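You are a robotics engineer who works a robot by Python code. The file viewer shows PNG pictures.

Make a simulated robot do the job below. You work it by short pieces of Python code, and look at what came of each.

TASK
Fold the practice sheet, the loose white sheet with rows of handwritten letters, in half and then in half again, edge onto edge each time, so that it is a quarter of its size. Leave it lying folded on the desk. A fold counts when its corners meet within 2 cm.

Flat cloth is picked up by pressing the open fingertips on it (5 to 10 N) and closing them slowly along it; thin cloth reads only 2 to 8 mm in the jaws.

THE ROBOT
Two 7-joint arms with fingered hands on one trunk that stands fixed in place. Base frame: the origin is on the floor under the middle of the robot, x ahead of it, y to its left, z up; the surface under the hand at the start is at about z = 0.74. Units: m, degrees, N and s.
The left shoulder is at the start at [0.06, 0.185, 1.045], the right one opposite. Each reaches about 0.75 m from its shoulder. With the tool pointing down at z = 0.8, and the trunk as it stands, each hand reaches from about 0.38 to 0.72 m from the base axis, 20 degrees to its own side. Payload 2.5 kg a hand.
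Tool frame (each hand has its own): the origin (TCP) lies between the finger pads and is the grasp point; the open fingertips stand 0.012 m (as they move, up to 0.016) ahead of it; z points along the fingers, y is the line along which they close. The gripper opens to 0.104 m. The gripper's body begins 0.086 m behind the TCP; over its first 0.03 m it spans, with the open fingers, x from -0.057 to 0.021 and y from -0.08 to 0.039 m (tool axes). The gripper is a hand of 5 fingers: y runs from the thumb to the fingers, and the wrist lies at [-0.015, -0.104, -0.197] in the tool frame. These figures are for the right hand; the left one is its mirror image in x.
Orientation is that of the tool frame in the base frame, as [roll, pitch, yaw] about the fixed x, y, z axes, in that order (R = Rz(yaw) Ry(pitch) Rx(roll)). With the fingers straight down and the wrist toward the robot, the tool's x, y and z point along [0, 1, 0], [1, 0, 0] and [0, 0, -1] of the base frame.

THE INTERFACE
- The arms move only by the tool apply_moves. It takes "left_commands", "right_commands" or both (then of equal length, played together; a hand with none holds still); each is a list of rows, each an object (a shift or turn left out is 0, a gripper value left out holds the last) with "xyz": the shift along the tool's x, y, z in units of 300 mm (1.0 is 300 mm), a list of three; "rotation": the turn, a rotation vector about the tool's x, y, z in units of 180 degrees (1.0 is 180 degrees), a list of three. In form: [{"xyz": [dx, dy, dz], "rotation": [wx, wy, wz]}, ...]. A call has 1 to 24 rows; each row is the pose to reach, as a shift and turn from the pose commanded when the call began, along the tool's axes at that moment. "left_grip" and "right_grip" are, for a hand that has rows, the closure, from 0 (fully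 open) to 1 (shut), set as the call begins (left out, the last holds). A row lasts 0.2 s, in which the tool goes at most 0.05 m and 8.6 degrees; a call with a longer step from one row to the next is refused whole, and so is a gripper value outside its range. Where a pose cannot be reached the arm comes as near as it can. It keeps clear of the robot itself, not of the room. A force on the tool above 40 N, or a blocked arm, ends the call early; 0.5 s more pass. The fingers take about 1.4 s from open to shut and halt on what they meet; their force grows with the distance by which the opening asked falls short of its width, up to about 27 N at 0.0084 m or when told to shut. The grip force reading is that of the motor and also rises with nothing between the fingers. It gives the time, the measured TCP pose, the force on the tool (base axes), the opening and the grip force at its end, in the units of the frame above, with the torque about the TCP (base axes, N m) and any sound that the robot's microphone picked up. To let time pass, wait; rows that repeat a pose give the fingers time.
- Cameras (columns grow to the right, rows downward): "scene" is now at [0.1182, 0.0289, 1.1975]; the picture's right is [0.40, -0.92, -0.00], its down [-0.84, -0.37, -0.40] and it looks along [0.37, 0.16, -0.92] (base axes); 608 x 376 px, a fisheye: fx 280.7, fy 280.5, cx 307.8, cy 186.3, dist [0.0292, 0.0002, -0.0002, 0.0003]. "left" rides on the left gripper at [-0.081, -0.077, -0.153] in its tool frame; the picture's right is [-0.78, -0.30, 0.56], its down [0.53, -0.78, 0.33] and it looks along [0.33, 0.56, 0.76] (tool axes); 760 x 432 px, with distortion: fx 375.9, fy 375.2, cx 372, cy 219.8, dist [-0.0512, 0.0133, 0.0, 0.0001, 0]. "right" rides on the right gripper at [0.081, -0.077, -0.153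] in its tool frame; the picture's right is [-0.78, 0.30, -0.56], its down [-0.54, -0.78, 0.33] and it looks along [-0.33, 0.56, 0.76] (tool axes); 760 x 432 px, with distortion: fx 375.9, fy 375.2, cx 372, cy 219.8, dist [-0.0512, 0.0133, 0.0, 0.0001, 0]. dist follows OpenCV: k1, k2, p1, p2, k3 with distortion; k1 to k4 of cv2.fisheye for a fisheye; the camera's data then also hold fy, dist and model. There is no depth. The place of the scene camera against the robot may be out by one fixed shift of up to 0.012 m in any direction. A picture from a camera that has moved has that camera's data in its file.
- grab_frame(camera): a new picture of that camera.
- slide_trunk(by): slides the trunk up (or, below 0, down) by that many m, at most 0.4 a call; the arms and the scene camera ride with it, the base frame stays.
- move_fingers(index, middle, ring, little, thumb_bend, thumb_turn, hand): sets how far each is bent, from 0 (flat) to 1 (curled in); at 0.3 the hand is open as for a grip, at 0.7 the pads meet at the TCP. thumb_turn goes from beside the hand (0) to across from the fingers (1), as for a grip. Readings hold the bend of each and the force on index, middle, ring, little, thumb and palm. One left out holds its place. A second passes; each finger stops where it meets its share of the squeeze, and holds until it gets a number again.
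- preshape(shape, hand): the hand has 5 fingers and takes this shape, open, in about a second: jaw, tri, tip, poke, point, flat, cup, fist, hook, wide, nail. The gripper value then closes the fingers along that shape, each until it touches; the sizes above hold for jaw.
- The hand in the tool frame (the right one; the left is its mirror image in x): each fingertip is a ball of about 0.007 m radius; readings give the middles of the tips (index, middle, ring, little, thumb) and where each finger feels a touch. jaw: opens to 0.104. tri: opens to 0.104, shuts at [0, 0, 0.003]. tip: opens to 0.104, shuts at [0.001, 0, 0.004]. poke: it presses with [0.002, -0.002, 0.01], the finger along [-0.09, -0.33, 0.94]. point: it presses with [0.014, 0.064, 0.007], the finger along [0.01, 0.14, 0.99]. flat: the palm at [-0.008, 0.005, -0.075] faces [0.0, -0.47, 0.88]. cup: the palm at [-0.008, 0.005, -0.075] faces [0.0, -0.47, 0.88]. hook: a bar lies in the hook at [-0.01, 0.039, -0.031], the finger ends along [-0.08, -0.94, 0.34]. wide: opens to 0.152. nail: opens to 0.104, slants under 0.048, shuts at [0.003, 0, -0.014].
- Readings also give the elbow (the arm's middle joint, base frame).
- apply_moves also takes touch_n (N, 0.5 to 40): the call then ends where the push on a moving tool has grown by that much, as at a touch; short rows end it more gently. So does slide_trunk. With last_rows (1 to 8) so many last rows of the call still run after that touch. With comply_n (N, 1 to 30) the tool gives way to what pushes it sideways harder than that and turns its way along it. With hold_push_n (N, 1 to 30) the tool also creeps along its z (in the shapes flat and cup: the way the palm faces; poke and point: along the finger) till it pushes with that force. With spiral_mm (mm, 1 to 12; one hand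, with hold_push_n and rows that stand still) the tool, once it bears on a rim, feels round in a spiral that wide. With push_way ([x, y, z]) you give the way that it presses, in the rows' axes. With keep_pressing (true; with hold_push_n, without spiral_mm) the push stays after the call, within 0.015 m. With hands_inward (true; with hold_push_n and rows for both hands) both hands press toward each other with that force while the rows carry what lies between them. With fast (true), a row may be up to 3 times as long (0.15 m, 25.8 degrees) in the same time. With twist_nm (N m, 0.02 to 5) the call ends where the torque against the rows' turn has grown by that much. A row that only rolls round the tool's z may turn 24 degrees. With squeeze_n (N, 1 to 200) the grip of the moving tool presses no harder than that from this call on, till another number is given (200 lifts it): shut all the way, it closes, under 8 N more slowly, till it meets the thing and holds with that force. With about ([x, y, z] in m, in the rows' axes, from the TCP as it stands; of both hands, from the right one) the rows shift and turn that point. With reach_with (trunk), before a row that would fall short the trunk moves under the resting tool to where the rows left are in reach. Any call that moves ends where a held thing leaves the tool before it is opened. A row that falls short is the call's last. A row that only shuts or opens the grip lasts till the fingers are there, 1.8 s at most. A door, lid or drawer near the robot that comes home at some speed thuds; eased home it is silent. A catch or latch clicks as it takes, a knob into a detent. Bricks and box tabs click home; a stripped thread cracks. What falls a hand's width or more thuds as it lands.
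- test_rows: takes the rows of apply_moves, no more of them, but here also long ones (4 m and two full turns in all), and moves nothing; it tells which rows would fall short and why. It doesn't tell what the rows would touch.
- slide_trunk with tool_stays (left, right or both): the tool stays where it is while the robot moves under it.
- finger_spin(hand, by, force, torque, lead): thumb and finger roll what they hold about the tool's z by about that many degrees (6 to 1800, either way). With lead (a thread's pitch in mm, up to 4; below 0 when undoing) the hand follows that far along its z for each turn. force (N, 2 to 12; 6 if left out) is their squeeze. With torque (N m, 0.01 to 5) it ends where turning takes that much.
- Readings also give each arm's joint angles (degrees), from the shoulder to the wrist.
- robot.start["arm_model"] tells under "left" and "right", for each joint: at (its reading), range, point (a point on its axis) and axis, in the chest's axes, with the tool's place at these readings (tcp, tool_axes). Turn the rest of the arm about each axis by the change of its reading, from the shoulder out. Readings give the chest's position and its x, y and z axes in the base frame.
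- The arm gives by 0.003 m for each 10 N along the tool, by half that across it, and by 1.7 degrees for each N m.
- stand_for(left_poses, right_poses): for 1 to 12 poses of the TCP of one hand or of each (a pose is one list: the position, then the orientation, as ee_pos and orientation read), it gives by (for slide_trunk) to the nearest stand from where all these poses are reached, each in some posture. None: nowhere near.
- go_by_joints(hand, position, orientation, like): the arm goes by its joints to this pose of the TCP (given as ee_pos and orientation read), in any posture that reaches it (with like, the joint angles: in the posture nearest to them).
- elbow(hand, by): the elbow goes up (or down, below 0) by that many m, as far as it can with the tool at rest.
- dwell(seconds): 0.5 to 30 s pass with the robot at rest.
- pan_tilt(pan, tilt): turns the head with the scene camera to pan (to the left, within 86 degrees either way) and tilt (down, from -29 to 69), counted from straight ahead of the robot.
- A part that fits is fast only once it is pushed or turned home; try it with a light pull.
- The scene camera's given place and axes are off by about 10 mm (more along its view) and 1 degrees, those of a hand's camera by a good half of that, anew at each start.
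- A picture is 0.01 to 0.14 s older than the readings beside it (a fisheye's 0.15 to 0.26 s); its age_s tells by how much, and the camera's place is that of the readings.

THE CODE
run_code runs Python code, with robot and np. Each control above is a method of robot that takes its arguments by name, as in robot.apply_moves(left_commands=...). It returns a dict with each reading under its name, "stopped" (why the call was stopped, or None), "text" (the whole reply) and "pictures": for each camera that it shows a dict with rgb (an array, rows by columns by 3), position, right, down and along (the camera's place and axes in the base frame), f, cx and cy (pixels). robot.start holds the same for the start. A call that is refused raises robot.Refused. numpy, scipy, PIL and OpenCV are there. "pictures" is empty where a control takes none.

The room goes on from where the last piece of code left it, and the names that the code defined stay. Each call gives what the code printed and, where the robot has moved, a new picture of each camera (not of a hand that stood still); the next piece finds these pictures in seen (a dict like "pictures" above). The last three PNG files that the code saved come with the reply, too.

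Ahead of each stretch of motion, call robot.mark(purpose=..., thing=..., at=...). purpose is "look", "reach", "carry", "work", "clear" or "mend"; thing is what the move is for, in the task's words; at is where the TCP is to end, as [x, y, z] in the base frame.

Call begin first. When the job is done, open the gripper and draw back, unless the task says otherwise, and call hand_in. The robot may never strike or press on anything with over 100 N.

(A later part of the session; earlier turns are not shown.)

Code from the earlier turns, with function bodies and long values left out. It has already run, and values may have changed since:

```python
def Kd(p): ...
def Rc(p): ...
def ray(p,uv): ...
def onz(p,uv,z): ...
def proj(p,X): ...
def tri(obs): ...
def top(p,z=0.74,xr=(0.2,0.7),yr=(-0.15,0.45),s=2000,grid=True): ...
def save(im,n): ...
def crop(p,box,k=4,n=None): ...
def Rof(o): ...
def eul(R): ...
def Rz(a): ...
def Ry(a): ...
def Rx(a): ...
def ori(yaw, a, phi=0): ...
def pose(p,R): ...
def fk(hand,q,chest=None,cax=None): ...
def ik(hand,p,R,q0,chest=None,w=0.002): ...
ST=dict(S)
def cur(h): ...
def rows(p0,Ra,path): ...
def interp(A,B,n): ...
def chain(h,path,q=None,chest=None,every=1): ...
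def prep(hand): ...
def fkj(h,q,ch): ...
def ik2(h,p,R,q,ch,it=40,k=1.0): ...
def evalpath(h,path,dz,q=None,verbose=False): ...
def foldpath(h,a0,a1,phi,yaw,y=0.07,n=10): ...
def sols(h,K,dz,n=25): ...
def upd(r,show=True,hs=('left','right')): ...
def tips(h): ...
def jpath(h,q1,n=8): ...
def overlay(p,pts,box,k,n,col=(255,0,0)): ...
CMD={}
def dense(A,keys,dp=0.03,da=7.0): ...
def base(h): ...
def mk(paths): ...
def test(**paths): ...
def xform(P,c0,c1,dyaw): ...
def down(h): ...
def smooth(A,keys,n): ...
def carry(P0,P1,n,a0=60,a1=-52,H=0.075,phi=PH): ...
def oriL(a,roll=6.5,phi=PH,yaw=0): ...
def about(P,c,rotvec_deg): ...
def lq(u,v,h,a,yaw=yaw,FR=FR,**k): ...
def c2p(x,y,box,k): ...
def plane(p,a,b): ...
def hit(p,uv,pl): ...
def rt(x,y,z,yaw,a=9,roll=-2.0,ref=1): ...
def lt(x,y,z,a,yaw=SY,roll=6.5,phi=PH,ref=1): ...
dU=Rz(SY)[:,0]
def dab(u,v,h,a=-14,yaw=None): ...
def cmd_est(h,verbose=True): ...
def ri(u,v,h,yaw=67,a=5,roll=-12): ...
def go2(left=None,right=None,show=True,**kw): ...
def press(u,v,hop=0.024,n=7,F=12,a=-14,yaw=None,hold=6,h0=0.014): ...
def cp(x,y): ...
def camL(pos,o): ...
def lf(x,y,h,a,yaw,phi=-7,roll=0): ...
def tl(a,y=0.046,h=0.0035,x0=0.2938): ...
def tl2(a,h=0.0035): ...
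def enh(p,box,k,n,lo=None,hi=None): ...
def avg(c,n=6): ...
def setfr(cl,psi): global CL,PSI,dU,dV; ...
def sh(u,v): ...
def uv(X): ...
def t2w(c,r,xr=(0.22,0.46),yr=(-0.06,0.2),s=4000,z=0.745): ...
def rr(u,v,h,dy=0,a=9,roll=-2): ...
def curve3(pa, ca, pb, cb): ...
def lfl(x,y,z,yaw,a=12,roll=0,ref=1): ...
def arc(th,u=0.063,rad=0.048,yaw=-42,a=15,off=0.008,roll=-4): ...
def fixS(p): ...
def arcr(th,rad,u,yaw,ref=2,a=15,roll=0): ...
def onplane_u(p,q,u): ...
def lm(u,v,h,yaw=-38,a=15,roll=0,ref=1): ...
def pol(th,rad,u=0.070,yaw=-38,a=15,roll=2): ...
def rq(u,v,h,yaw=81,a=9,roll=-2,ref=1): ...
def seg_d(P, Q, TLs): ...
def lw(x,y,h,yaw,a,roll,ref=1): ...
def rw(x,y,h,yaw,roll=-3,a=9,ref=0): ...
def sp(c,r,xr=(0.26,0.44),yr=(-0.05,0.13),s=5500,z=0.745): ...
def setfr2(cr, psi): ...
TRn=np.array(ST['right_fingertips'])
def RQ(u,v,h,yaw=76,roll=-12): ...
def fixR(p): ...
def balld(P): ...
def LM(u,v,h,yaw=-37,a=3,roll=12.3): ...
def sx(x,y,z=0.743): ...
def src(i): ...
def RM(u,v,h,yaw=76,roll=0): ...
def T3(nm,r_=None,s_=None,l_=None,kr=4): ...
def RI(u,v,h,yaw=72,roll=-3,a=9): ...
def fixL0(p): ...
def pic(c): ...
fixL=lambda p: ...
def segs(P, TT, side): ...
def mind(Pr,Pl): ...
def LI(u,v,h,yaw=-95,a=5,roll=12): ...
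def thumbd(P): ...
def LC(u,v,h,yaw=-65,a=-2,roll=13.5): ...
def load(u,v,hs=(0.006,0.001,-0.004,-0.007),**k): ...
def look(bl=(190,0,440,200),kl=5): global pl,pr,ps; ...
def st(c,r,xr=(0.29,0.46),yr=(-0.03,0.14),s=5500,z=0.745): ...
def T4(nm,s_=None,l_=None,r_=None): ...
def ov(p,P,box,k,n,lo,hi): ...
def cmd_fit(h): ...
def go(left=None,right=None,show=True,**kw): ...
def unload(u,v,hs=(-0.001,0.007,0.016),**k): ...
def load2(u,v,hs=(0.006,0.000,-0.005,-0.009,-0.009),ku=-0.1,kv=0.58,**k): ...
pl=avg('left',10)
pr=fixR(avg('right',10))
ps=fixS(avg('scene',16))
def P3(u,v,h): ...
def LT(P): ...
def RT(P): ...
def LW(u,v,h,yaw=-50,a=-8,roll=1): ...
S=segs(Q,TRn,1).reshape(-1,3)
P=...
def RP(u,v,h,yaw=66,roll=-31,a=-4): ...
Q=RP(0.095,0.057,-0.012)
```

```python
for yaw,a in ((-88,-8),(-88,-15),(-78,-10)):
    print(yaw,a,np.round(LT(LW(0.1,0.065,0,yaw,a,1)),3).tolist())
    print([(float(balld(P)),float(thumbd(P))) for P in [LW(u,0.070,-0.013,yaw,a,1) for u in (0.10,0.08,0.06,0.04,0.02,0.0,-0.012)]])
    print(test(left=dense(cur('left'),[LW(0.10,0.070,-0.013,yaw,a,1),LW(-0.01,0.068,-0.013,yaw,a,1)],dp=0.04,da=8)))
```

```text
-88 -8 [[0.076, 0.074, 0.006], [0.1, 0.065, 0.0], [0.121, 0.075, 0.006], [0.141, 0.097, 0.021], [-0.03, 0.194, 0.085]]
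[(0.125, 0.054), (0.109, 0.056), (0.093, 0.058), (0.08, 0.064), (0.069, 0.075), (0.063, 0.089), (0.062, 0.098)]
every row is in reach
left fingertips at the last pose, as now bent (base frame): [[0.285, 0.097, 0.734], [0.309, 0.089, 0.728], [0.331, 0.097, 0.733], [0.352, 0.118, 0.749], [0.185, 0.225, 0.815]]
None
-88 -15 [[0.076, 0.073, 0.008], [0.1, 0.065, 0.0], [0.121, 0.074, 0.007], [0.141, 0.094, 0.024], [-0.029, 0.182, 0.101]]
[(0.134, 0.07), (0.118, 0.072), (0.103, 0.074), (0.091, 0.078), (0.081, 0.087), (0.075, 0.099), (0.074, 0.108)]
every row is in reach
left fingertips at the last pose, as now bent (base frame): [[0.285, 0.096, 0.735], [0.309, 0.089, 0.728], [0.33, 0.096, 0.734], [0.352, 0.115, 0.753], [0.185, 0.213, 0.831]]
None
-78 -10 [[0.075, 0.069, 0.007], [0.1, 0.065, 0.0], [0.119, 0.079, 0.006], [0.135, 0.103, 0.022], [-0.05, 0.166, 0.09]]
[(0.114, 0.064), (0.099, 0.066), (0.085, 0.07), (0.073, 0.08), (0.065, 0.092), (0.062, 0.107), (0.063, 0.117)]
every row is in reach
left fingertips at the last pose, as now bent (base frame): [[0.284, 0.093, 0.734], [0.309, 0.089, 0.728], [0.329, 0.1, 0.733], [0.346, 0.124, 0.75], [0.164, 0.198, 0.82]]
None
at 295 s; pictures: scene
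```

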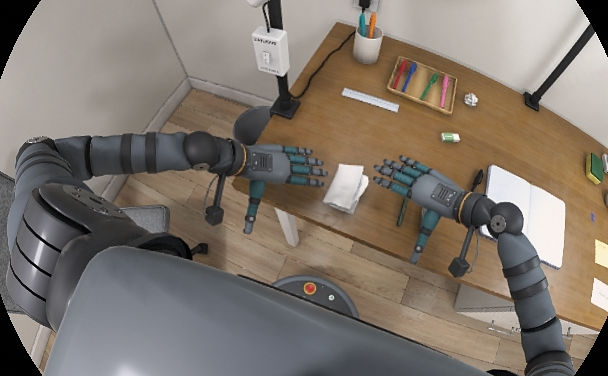

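```python
def LW(u,v,h,yaw=-88,a=-15,roll=1): return lm(u,v,h,yaw,a,roll,ref=1)
def loadW(u,v,hs,kv=0.6): return [LW(u,v+kv*max(0,0.008-h),h) for h in hs]
u0,v0=0.099,0.0655
Lp=smooth(CMD['left'],[LW(0.07,0.080,0.045,-78,-10,6),LW(u0,v0+0.002,0.026)],7)+[LW(u0,v0,0.016)]+loadW(u0,v0,(0.008,0.003,0.000))
PRa=RI(0.076,0.030,0.058,68,-10,6)
Rp=[CMD['right']]*4+smooth(CMD['right'],[PRa],7)
Rd=[RI(0.077,0.037,0.045,66,-9,5),RI(0.078,0.040,0.032,64,-9,5),RI(0.078,0.041,0.020,64,-9,5),RI(0.078,0.041,0.010,64,-9,5),RI(0.0765,0.040,0.002,64,-9,5),RI(0.075,0.0385,-0.006,64,-9,5),RI(0.074,0.0375,-0.012,64,-9,5)]
Lp=Lp+[Lp[-1]]*len(Rd);Rp=Rp+Rd
Ld=loadW(u0,v0,(-0.005,-0.010,-0.010));Lp+=Ld;Rp+=[Rp[-1]]*len(Ld)
print(len(Lp),len(Rp),min(mind(r,l)[0] for r,l in zip(Rp,Lp)),min(balld(l) for l in Lp),min(thumbd(l) for l in Lp))
print(test(left=Lp,right=Rp))
robot.mark(purpose='reach',thing='practice sheet',at=[float(x) for x in Lp[-1][0]])
go2(left=Lp,right=Rp)
PRh=Rp[-1];bR2=(270,0,490,200)
look((200,0,450,200))
```

```text
21 21 0.0279 0.097 0.072
every row is in reach
left fingertips at the last pose, as now bent (base frame): [[0.395, 0.101, 0.738], [0.418, 0.094, 0.731], [0.44, 0.101, 0.737], [0.461, 0.12, 0.755], [0.294, 0.218, 0.834]]
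right fingertips at the last pose, as now bent (base frame): [[0.392, 0.056, 0.728], [0.417, 0.057, 0.73], [0.431, 0.04, 0.737], [0.44, 0.012, 0.752], [0.237, -0.025, 0.769]]
None
stopped: None t 299.6 chest [0.0012, 0.0001, 1.1688]
left [0.4045, 0.1993, 0.7437] [-167.5, -1.5, 2.1] F [-0.2, 3.1, 11.5] w 0.1673 g 0.2 ff [0.2, 0.8, 0.1, 0.0, 0.0, 0.0] q [39.3, 47.3, -59.1, 84.4, 80.5, -64.2, -64.2]
right [0.3694, -0.0309, 0.7103] [171.8, 9.0, 153.6] F [-2.4, -4.2, 14.3] w 0.1675 g 0.1 ff [0.0, 0.0, 0.0, 0.1, 0.0, 0.0] q [7.0, 28.8, -42.4, 100.0, -140.0, 41.2, 147.5]
R [[0.0794, 0.0407, 0.0072], [0.1024, 0.0418, 0.0066]] [-2.4, -4.2, 14.3]
L [[0.0769, 0.0813, 0.0066], [0.1007, 0.0671, 0.0055], [0.1209, 0.0839, 0.0067]] [-0.2, 3.1, 11.5]
at 300 s; pictures: scene, right, left, r.png, s.png, l.png
```

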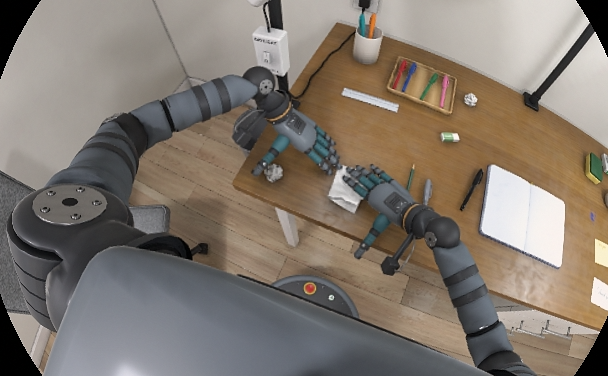

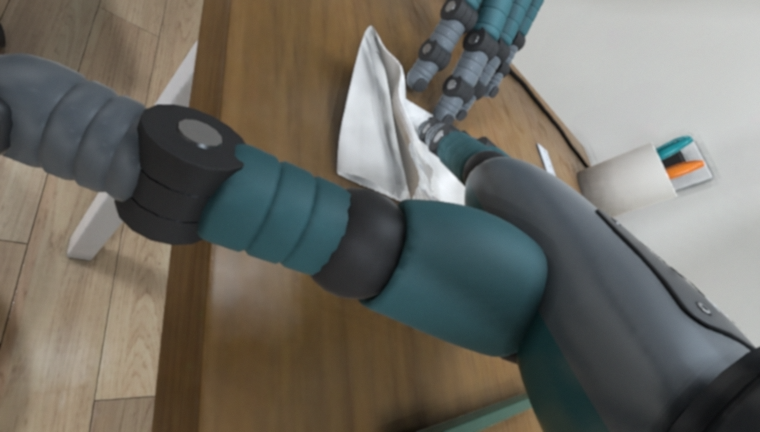

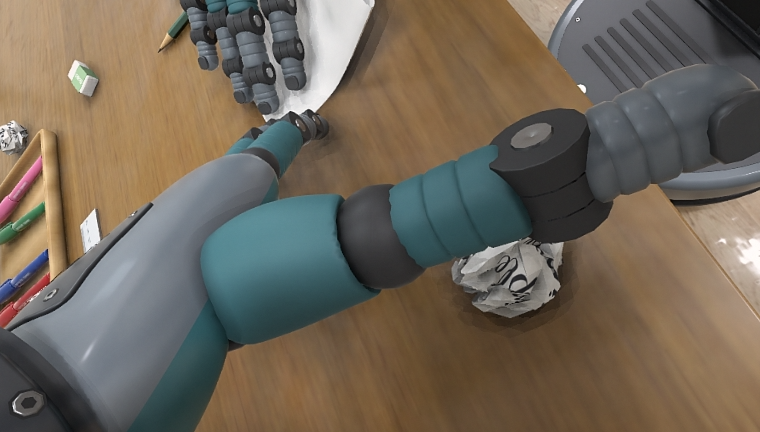

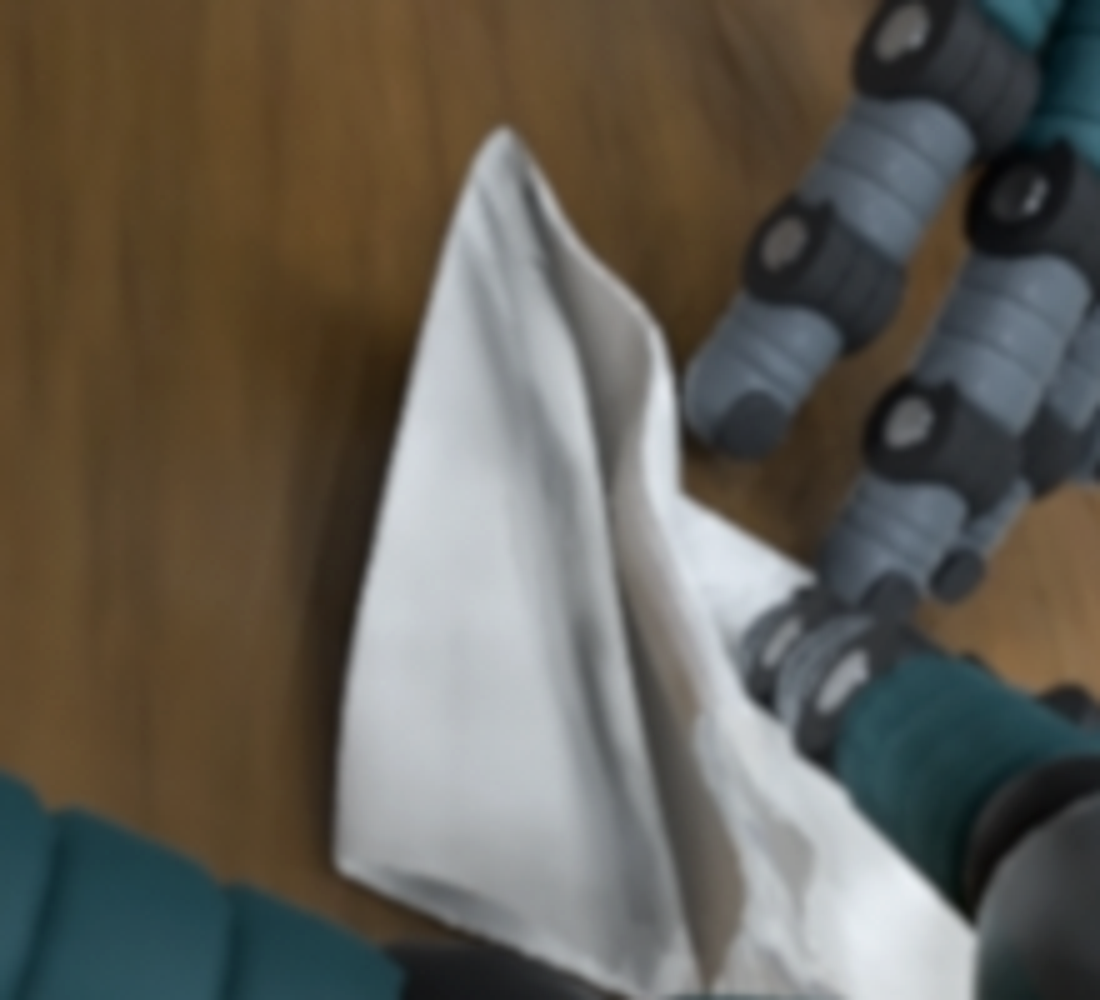

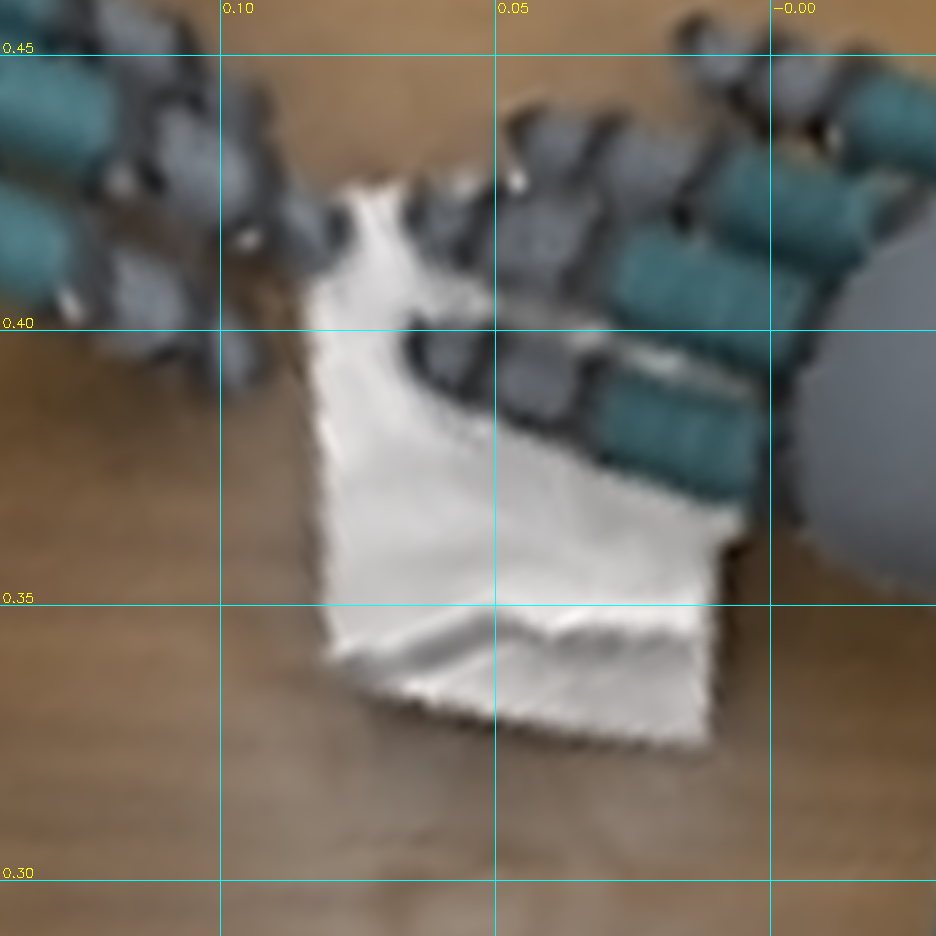

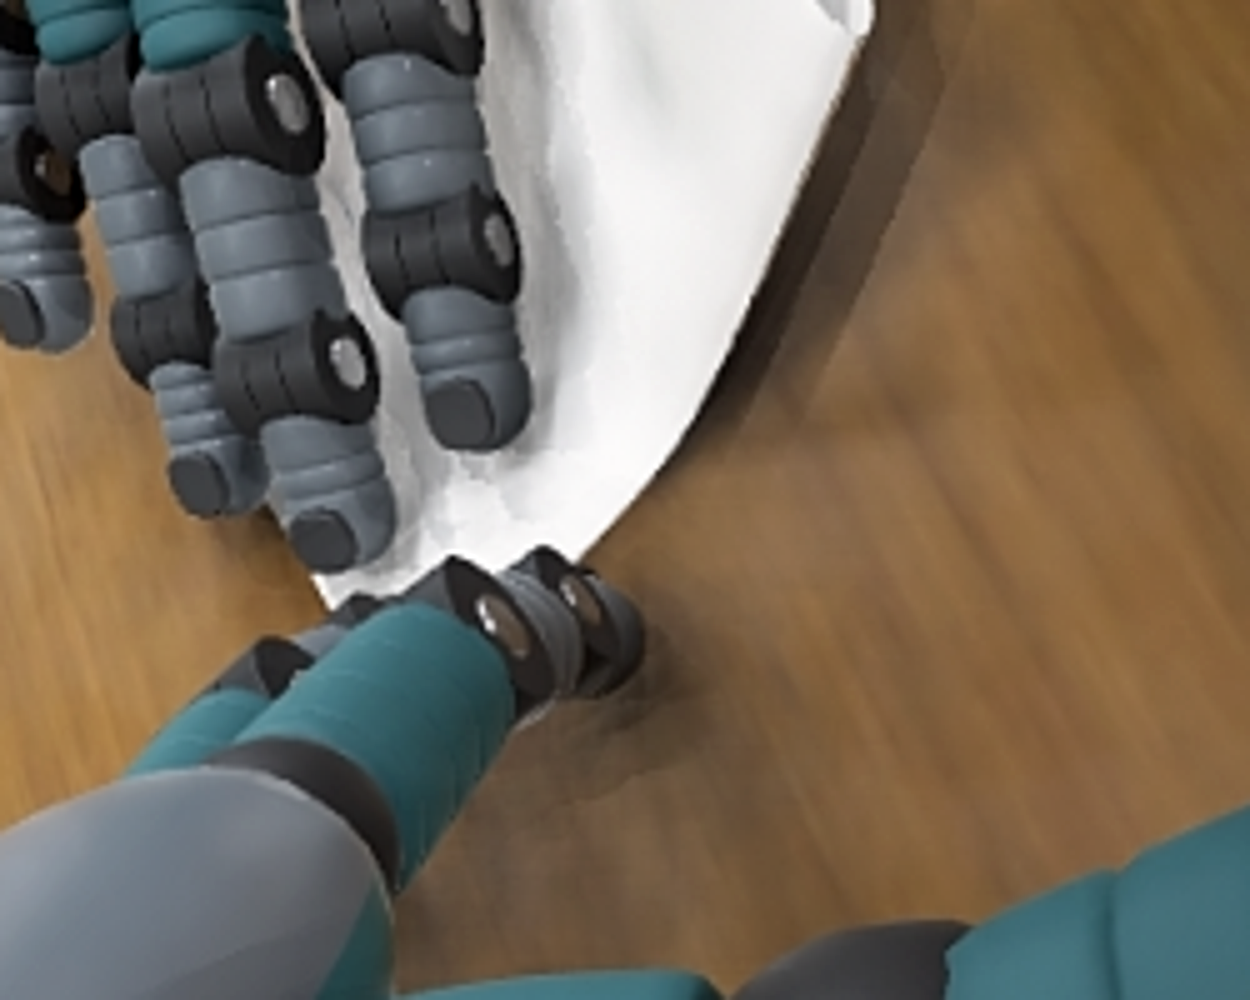

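```python
Lp=[LW(u,v,-0.011) for u,v in zip(np.linspace(0.096,0.060,9),np.linspace(0.0755,0.0725,9))]
Rp=[PRh]*len(Lp)
robot.mark(purpose='work',thing='practice sheet',at=[float(x) for x in LW(0,0.07,-0.011)[0]])
go2(left=Lp,right=Rp)
look((200,0,450,200))
```

```text
stopped: None t 301.6 chest [0.0015, 0.0003, 1.1683]
left [0.3717, 0.1968, 0.743] [-167.3, -2.3, 4.0] F [6.6, 2.3, 9.6] w 0.168 g 0.4 ff [0.7, 0.3, 0.1, 0.0, 0.0, 0.1] q [34.2, 53.2, -59.1, 95.4, 77.1, -59.9, -56.6]
right [0.3675, -0.0286, 0.7097] [171.9, 9.0, 153.9] F [-2.9, -3.2, 12.3] w 0.1676 g 0.5 ff [0.3, 0.0, 0.0, 0.0, 0.1, 0.0] q [7.0, 28.9, -42.5, 100.2, -139.9, 41.4, 147.5]
R [[0.077, 0.0431, 0.0065], [0.0983, 0.0447, 0.0071]] [-2.9, -3.2, 12.3]
L [[0.0484, 0.0777, 0.0057], [0.0836, 0.0669, 0.0063], [0.0925, 0.0827, 0.0065]] [6.6, 2.3, 9.6]
at 302 s; pictures: scene, left, r.png, s.png, l.png
```

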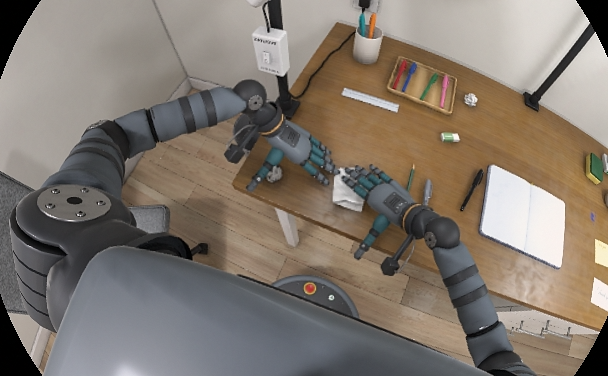

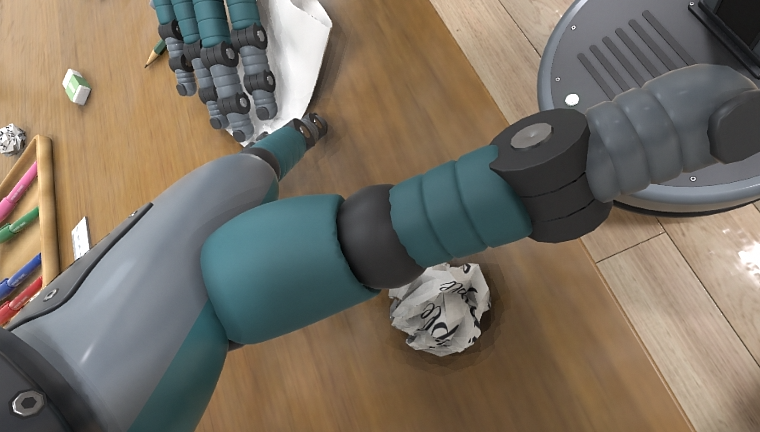

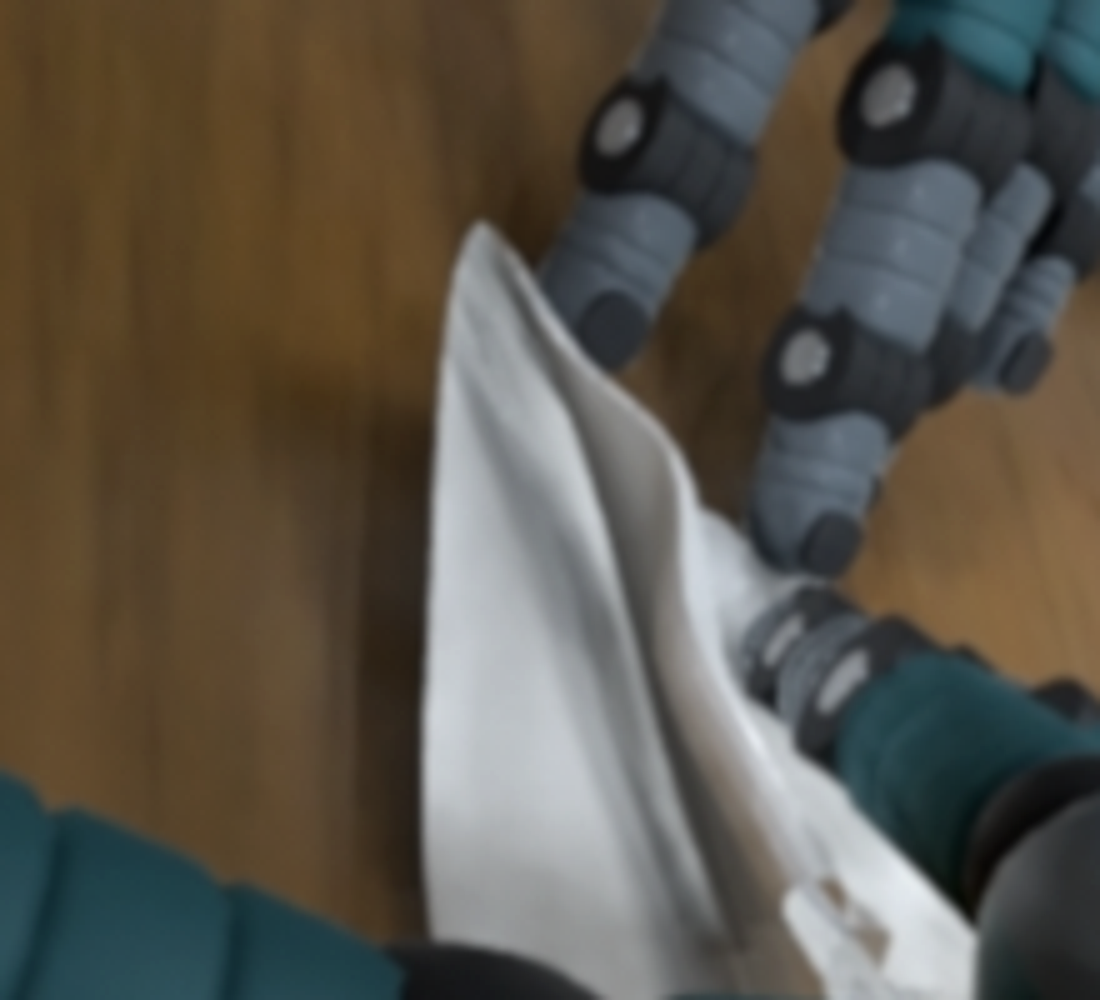

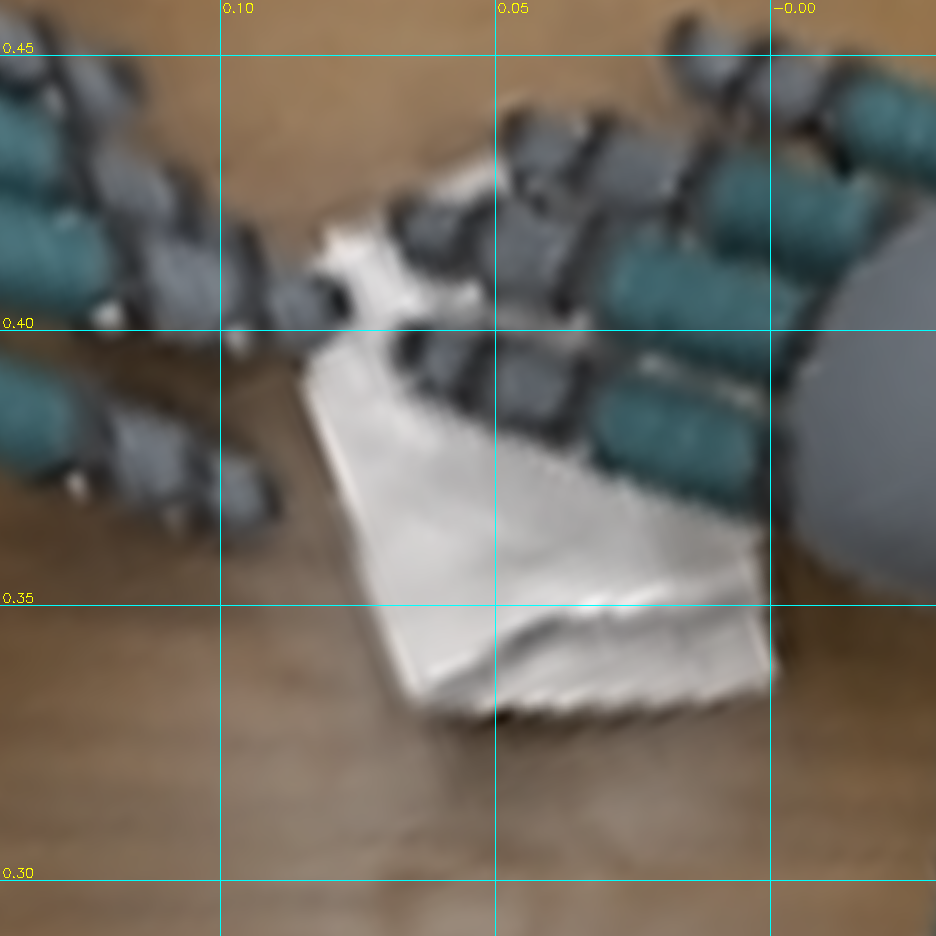

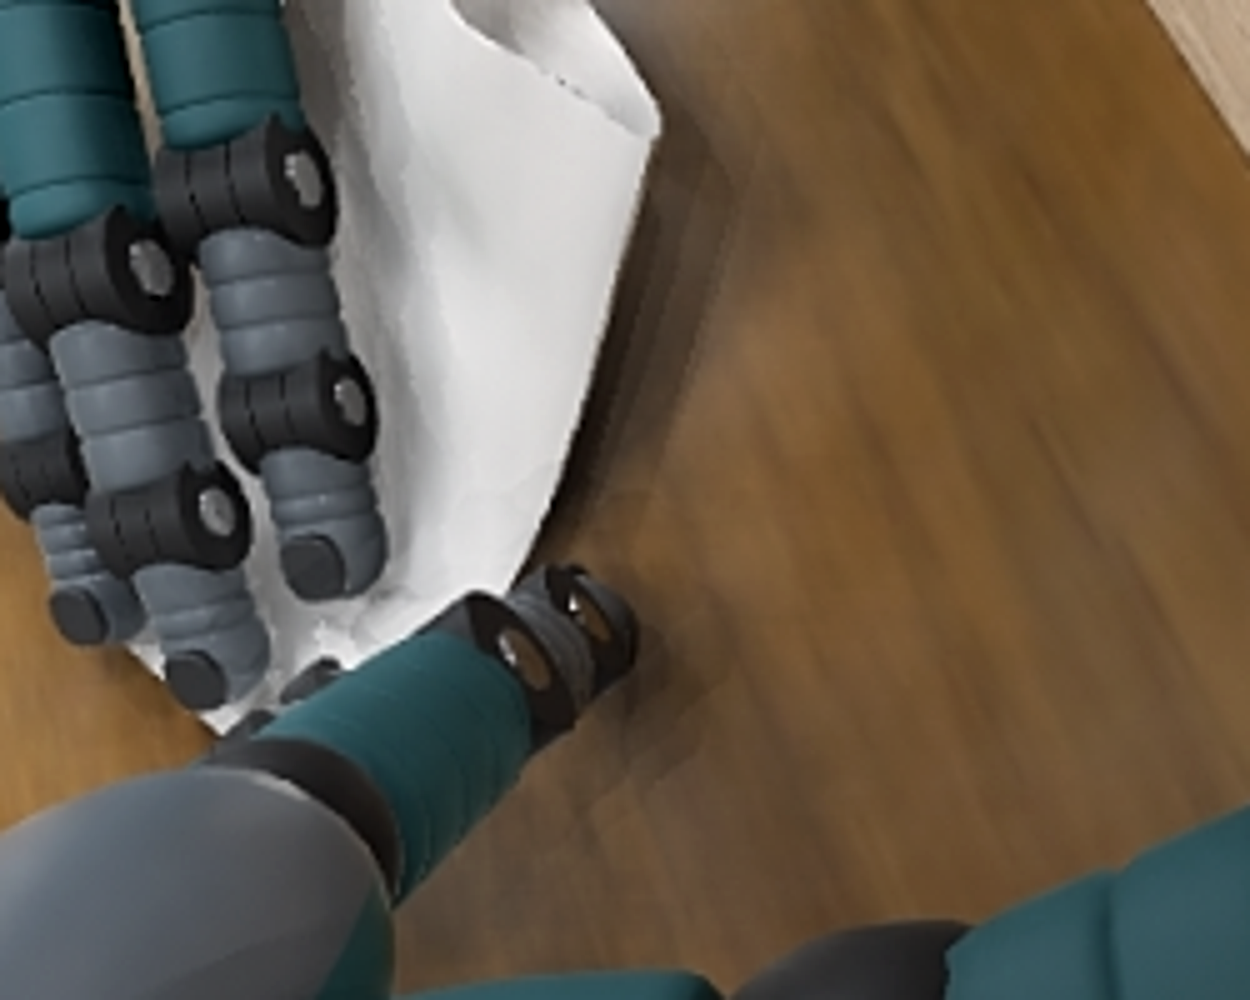

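```python
Lp=[LW(0.068,0.0735,-0.009),LW(0.076,0.073,-0.005),LW(0.081,0.071,0.001),LW(0.083,0.069,0.008),LW(0.083,0.070,0.018),LW(0.080,0.076,0.032)]
Lp+=smooth(Lp[-1],[LW(0.06,0.088,0.05,-76,-9,7),LC(0.026,0.084,0.056,-64)],7)
Rp=[PRh]*4+[RI(0.075,0.040,-0.004,64,-9,5),RI(0.076,0.042,0.004,64,-9,5),RI(0.077,0.042,0.014,64,-9,5),RI(0.077,0.039,0.028,65,-9,5)]
Rp+=smooth(Rp[-1],[RI(0.077,0.02,0.058,70,-10,7),RI(0.080,-0.018,0.078,76,-12)],5)
print(len(Lp),len(Rp),min(mind(r,l)[0] for r,l in zip(Rp,Lp)),min(balld(l) for l in Lp),min(thumbd(l) for l in Lp))
print(test(left=Lp,right=Rp))
robot.mark(purpose='mend',thing='practice sheet',at=[float(x) for x in Lp[-1][0]])
go2(left=Lp,right=Rp)
bR2=(240,20,460,220);bl=(170,0,420,200)
look(bl)
```

```text
13 13 0.0362 0.1 0.076
every row is in reach
left fingertips at the last pose, as now bent (base frame): [[0.347, 0.102, 0.796], [0.383, 0.104, 0.806], [0.387, 0.122, 0.806], [0.393, 0.148, 0.824], [0.188, 0.18, 0.841]]
right fingertips at the last pose, as now bent (base frame): [[0.398, 0.004, 0.825], [0.419, 0.009, 0.826], [0.438, -0.007, 0.829], [0.451, -0.033, 0.844], [0.261, -0.115, 0.844]]
None
stopped: stopped in row 10 (right hand): the held thing left the tool; the commanded pose is now the measured one t 303.9 chest [0.004, 0.0002, 1.168]
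left [0.3615, 0.2074, 0.7844] [-168.4, -4.0, 7.9] F [0.1, 0.3, 1.0] w 0.1676 g 0.0 ff [0.0, 0.1, 0.0, 0.0, 0.0, 0.0] q [32.8, 61.8, -55.5, 107.1, 77.7, -59.1, -49.0]
right [0.3728, -0.0301, 0.7422] [174.7, 9.0, 155.3] F [-0.1, 0.0, -0.2] w 0.1653 g 0.1 ff [0.1, 0.0, 0.1, 0.0, 0.0, 0.0] q [9.4, 29.8, -41.5, 107.1, -141.7, 50.9, 152.0]
stopped: None t 305.5 chest [0.0027, 0.0015, 1.1679]
left [0.318, 0.1972, 0.7785] [-178.2, -13.0, 26.3] F [0.3, -0.1, 0.2] w 0.1676 g 0.1 ff [0.0, 0.0, 0.1, 0.0, 0.0, 0.0] q [10.5, 74.7, -52.3, 124.6, 45.4, -30.7, -12.6]
right [0.3934, -0.0907, 0.7888] [171.8, 12.3, 166.6] F [-0.3, -0.2, 0.6] w 0.1653 g 0.2 ff [0.1, 0.0, 0.0, 0.0, 0.0, 0.1] q [15.6, 43.6, -37.2, 107.5, -111.9, 50.7, 128.5]
R [[0.0806, -0.019, 0.0777], [0.1038, -0.0108, 0.0816]] [-0.3, -0.2, 0.6]
L [[0.0272, 0.083, 0.0568], [0.051, 0.0887, 0.0531], [0.0668, 0.1026, 0.0663]] [0.3, -0.1, 0.2]
at 305 s; pictures: scene, right, left, r.png, s.png, l.png
```

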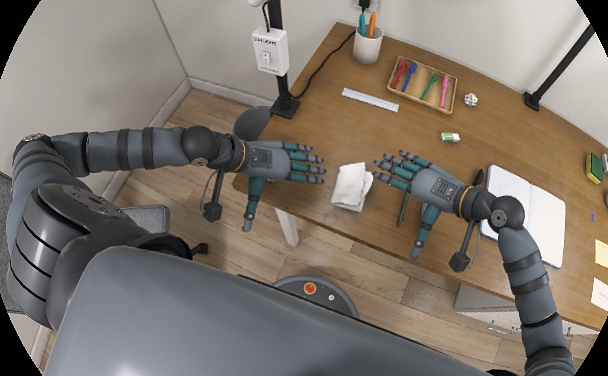

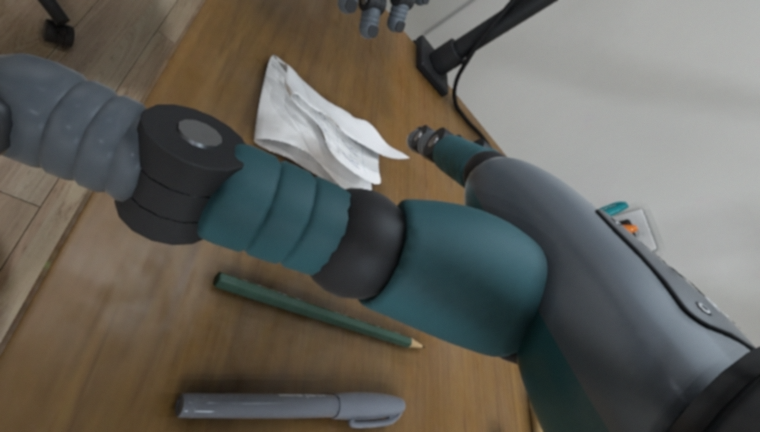

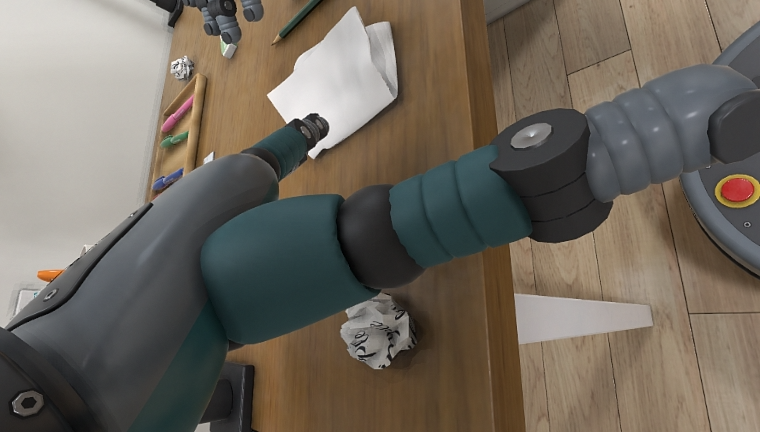

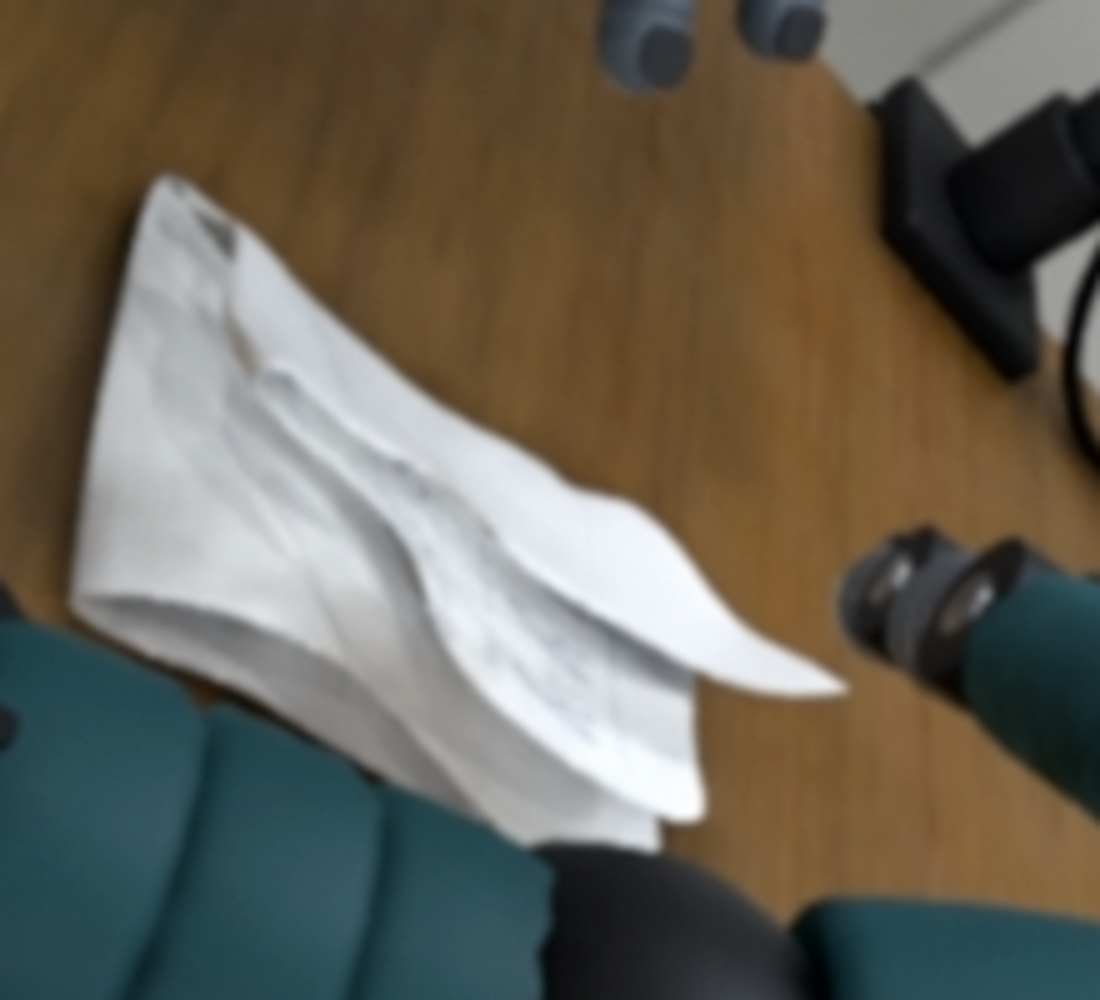

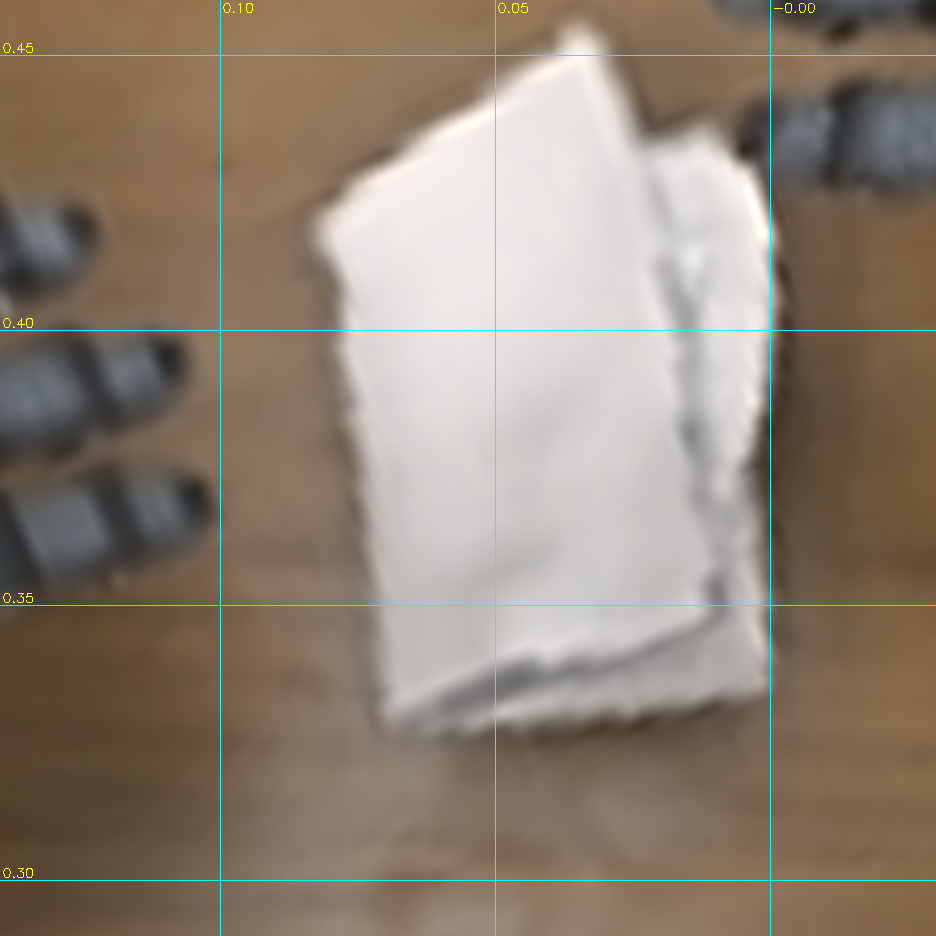

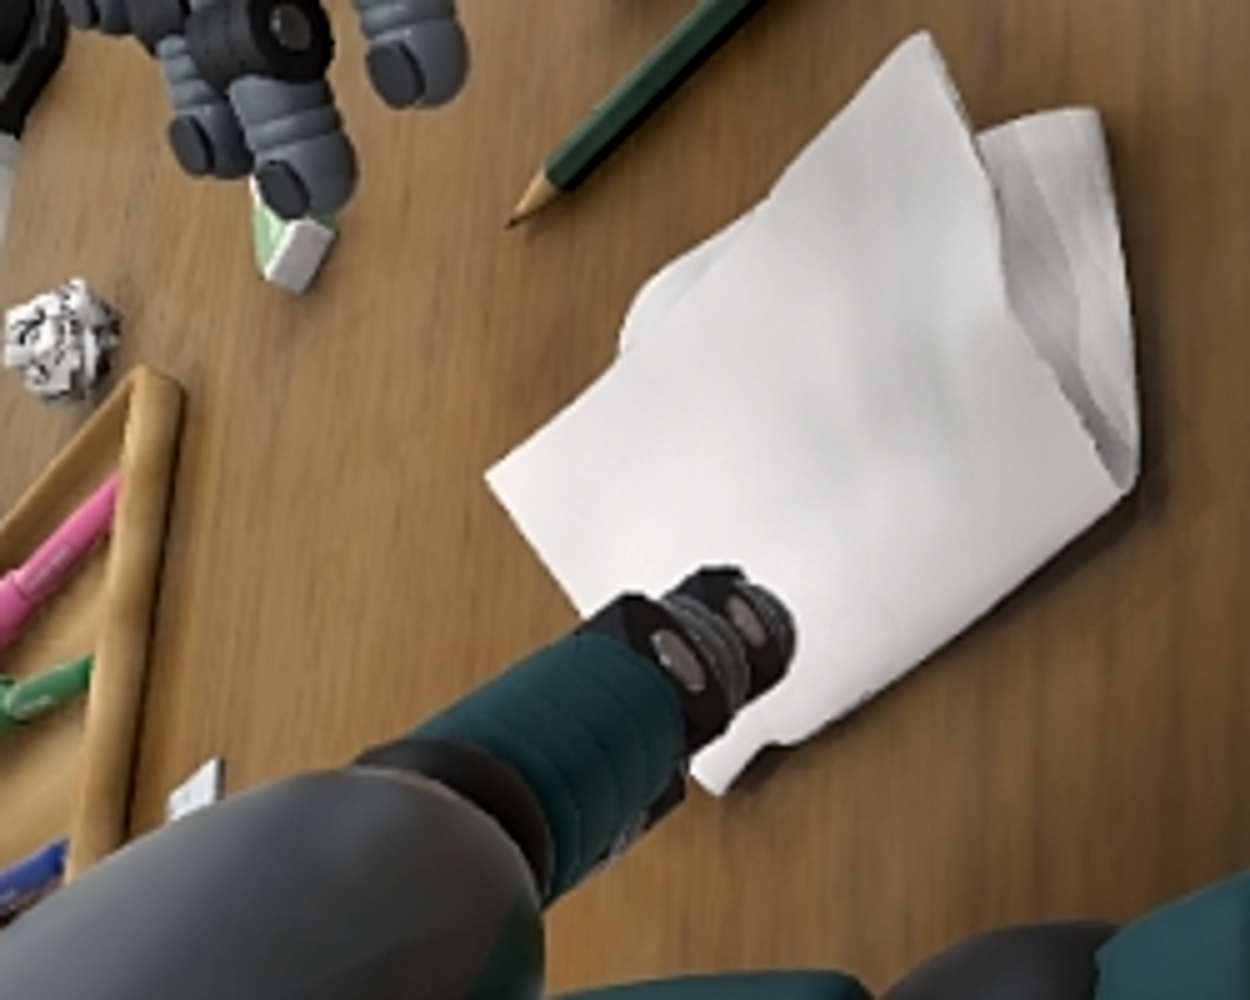

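```python
T4('LL',s_=(580,25),l_=(485,476),r_=(850,688))
T4('far fold',s_=(314,228),l_=(720,796))
T4('CL',s_=(718,612),l_=(925,32),r_=(260,378))
T4('CR',s_=(768,692),l_=(1097,110),r_=(73,602))
T4('apex',s_=(388,725),l_=(1130,490),r_=(165,176))
T4('UL',s_=(712,132),r_=(702,815),l_=(620,350))
T4('hump',s_=(530,650),l_=(1005,310),r_=(238,225))
T4('kink',l_=(770,745),r_=(575,488))
print(ST['left_fingertips'],ST['right_fingertips'],ST['left_bend'],ST['right_bend'])
```

```text
LL [0.117  0.0168 0.0453] [array([ 0.7, -0.9]), array([ 0.7, -0.2]), array([-2.2, -1.8])]
far fold [0.0985 0.066  0.008 ] [array([-0.1, -0.3]), array([ 0.7, -0.6])]
CL [ 0.0183 -0.0094  0.0389] [array([0.1, 0. ]), array([1.1, 0.2]), array([ 1.4, -0.3])]
CR [ 0.0196 -0.0204  0.0038] [array([ 0.7, -0.4]), array([1.8, 0.5]), array([ 0.2, -1.7])]
apex [0.0089 0.0495 0.0094] [array([ 0. , -0.4]), array([-0.1, -0.3]), array([-1.3, -0.3])]
UL [ 0.1059 -0.0077  0.0297] [array([0.9, 0.2]), array([0.2, 1.7]), array([-0.2, -1.9])]
hump [0.0154 0.0257 0.0264] [array([-1.1, -0.4]), array([ 0.2, -3.2]), array([0.3, 2.7])]
kink [0.0896 0.0607 0.0083] [array([-2.7,  0.2]), array([-2.5,  0.2])]
[[-0.0116, 0.0971, -0.0245], [0.0107, 0.1035, -0.0158], [0.0336, 0.0985, -0.0239], [0.0552, 0.0763, -0.0371], [-0.1072, -0.0451, -0.0894]] [[0.0106, 0.0915, -0.019], [-0.0108, 0.104, -0.0166], [-0.0319, 0.0952, -0.0218], [-0.0531, 0.0749, -0.0347], [0.1074, -0.0434, -0.0881]] [0.0, 0.01, 0.0, 0.0, 0.0, 0.02] [0.04, 0.02, 0.01, 0.0, 0.05, 0.02]
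at 305 s; pictures: none, as the robot has not moved
```

```python
O=sh(0.0196,-0.0204);print(O)
setfr2([float(O[0]),float(O[1])],6.5)
T4('LL',s_=(580,25),l_=(485,476),r_=(850,688))
T4('far fold',s_=(314,228),l_=(720,796))
T4('CL',s_=(718,612),l_=(925,32),r_=(260,378))
T4('apex',s_=(388,725),l_=(1130,490),r_=(165,176))
T4('UL',s_=(712,132),r_=(702,815),l_=(620,350))
T4('kink',l_=(770,745),r_=(575,488))
cl=[np.ravel(c2p(*c,bl,5)) for c in [(1130,490),(1050,555),(960,632),(870,695),(800,742)]]
cs_=[np.ravel(st(*c)) for c in [(388,725),(378,620),(365,520),(352,420),(342,330),(335,270)]]
X=curve3(pl,cl,ps,cs_);print('fold');print(np.round(np.c_[uv(X[:,:3]),X[:,3]],4))
cr=[np.ravel(c2p(*c,bR2,5)) for c in [(262,398),(330,465),(390,525),(425,590),(450,655),(500,715),(570,770),(640,808),(695,822)]]
cs_=[np.ravel(st(*c)) for c in [(722,612),(735,540),(750,460),(765,370),(773,270),(760,195),(735,150),(712,132)]]
X=curve3(pr,cr,ps,cs_);print('UL edge');print(np.round(np.c_[uv(X[:,:3]),X[:,3]],4))
print('UR edge, on v=0.001')
nV=np.r_[-dU[1],dU[0],0]
for c in [(75,602),(150,595),(230,600),(300,635),(370,695),(440,770),(500,830)]:
    print(np.round(uv(hit(pr,c2p(*c,bR2,5),(nV,np.r_[sh(0.05,0.001),0.74]))),4))
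```

```text
[ 0.336  -0.0007]
LL [0.1017 0.0227 0.0453] [array([ 0.7, -0.9]), array([ 0.7, -0.2]), array([-2.2, -1.8])]
far fold [0.0905 0.0741 0.008 ] [array([-0.1, -0.3]), array([ 0.7, -0.6])]
CL [0.0003 0.0111 0.0389] [array([0.1, 0. ]), array([1.1, 0.2]), array([ 1.4, -0.3])]
apex [-0.0005  0.0707  0.0094] [array([ 0. , -0.4]), array([-0.1, -0.3]), array([-1.3, -0.3])]
UL [0.0872 0.0001 0.0297] [array([0.9, 0.2]), array([0.2, 1.7]), array([-0.2, -1.9])]
kink [0.081  0.0701 0.0083] [array([-2.7,  0.2]), array([-2.5,  0.2])]
fold
[[-0.0002  0.0705  0.0089  0.0094]
 [ 0.0165  0.0703  0.007   0.0198]
 [ 0.0373  0.0706  0.0046  0.0747]
 [ 0.0577  0.0709  0.0045  0.0799]
 [ 0.0749  0.0708  0.0044  0.0315]]
UL edge
[[ 0.0016  0.0104  0.0365  0.0091]
 [ 0.0119  0.0073  0.0366  0.002 ]
 [ 0.0213  0.0044  0.0367  0.0363]
 [ 0.0301  0.0019  0.0334  0.0852]
 [ 0.0389 -0.0005  0.0287  0.1003]
 [ 0.0495 -0.0032  0.027   0.1345]
 [ 0.0621 -0.0056  0.0276  0.1306]
 [ 0.0759 -0.0051  0.0278  0.0222]
 [ 0.0904  0.0014  0.0251  2.3899]]
UR edge, on v=0.001
[[0.0016 0.001  0.0014]]
[[0.0072 0.001  0.0091]]
[[0.0144 0.001  0.0154]]
[[0.0246 0.001  0.0165]]
[[0.0387 0.001  0.0137]]
[[0.0566 0.001  0.008 ]]
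[[0.0729 0.001  0.0034]]
at 305 s; pictures: none, as the robot has not moved
```

```python
def RW(u,v,h,roll=0,yaw=68,a=12): return RI(u,v,h,yaw,roll,a)
def LB(u,v,h,yaw=-58,a=-2,roll=13.5): return LC(u,v,h,yaw,a,roll)
for roll in (-4,0,4): print(roll,np.round(RT(RW(0.052,0.045,0.008,roll)),3).tolist())
print(np.round(LT(LB(0.05,0.08,0.009)),3).tolist())
print(test(right=dense(cur('right'),[RW(0.057,-0.03,0.02,3),RW(0.052,0.045,0.0,-3),RW(0.006,0.045,0.0,-3)],dp=0.04,da=8)))
print(test(left=dense(cur('left'),[LB(0.05,0.08,0.009),LB(0.05,0.064,0.011),LB(0.006,0.08,0.009)],dp=0.04,da=8)))
for P in [LB(0.05,0.08,0.009),LB(0.006,0.085,0.009)]: print(balld(P),thumbd(P))
print(mind(RW(0.052,0.045,0.008),LB(0.052,0.064,0.011)))
print(np.round(uv(tips('left')),4),np.round(LT(cur('left')),4))
```

```text
-4 [[0.052, 0.045, 0.008], [0.078, 0.046, 0.009], [0.091, 0.027, 0.014], [0.098, -0.003, 0.024], [-0.104, -0.037, 0.04]]
0 [[0.052, 0.045, 0.008], [0.078, 0.046, 0.007], [0.091, 0.027, 0.011], [0.099, -0.003, 0.019], [-0.102, -0.038, 0.047]]
4 [[0.052, 0.045, 0.008], [0.078, 0.046, 0.006], [0.092, 0.027, 0.008], [0.1, -0.003, 0.015], [-0.1, -0.039, 0.053]]
[[0.05, 0.08, 0.009], [0.076, 0.08, 0.009], [0.091, 0.098, 0.019], [0.098, 0.125, 0.035], [-0.107, 0.154, 0.051]]
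every row is in reach
right fingertips at the last pose, as now bent (base frame): [[0.337, 0.044, 0.739], [0.362, 0.047, 0.741], [0.378, 0.031, 0.744], [0.39, 0.002, 0.755], [0.191, -0.055, 0.774]]
None
every row is in reach
left fingertips at the last pose, as now bent (base frame): [[0.333, 0.078, 0.749], [0.357, 0.085, 0.746], [0.371, 0.1, 0.759], [0.376, 0.128, 0.777], [0.168, 0.137, 0.796]]
None
0.083 0.092
0.072 0.123
(0.0186, 1, 1)
[[ 0.0224  0.1012  0.0568]
 [ 0.0468  0.1035  0.0531]
 [ 0.0645  0.1149  0.0663]
 [ 0.074   0.1414  0.0847]
 [-0.1273  0.1962  0.1028]] [[ 0.0215  0.1026  0.0571]
 [ 0.0476  0.1003  0.0567]
 [ 0.0637  0.1161  0.0663]
 [ 0.0736  0.1427  0.0828]
 [-0.1265  0.1924  0.0996]]
at 305 s; pictures: scene
```

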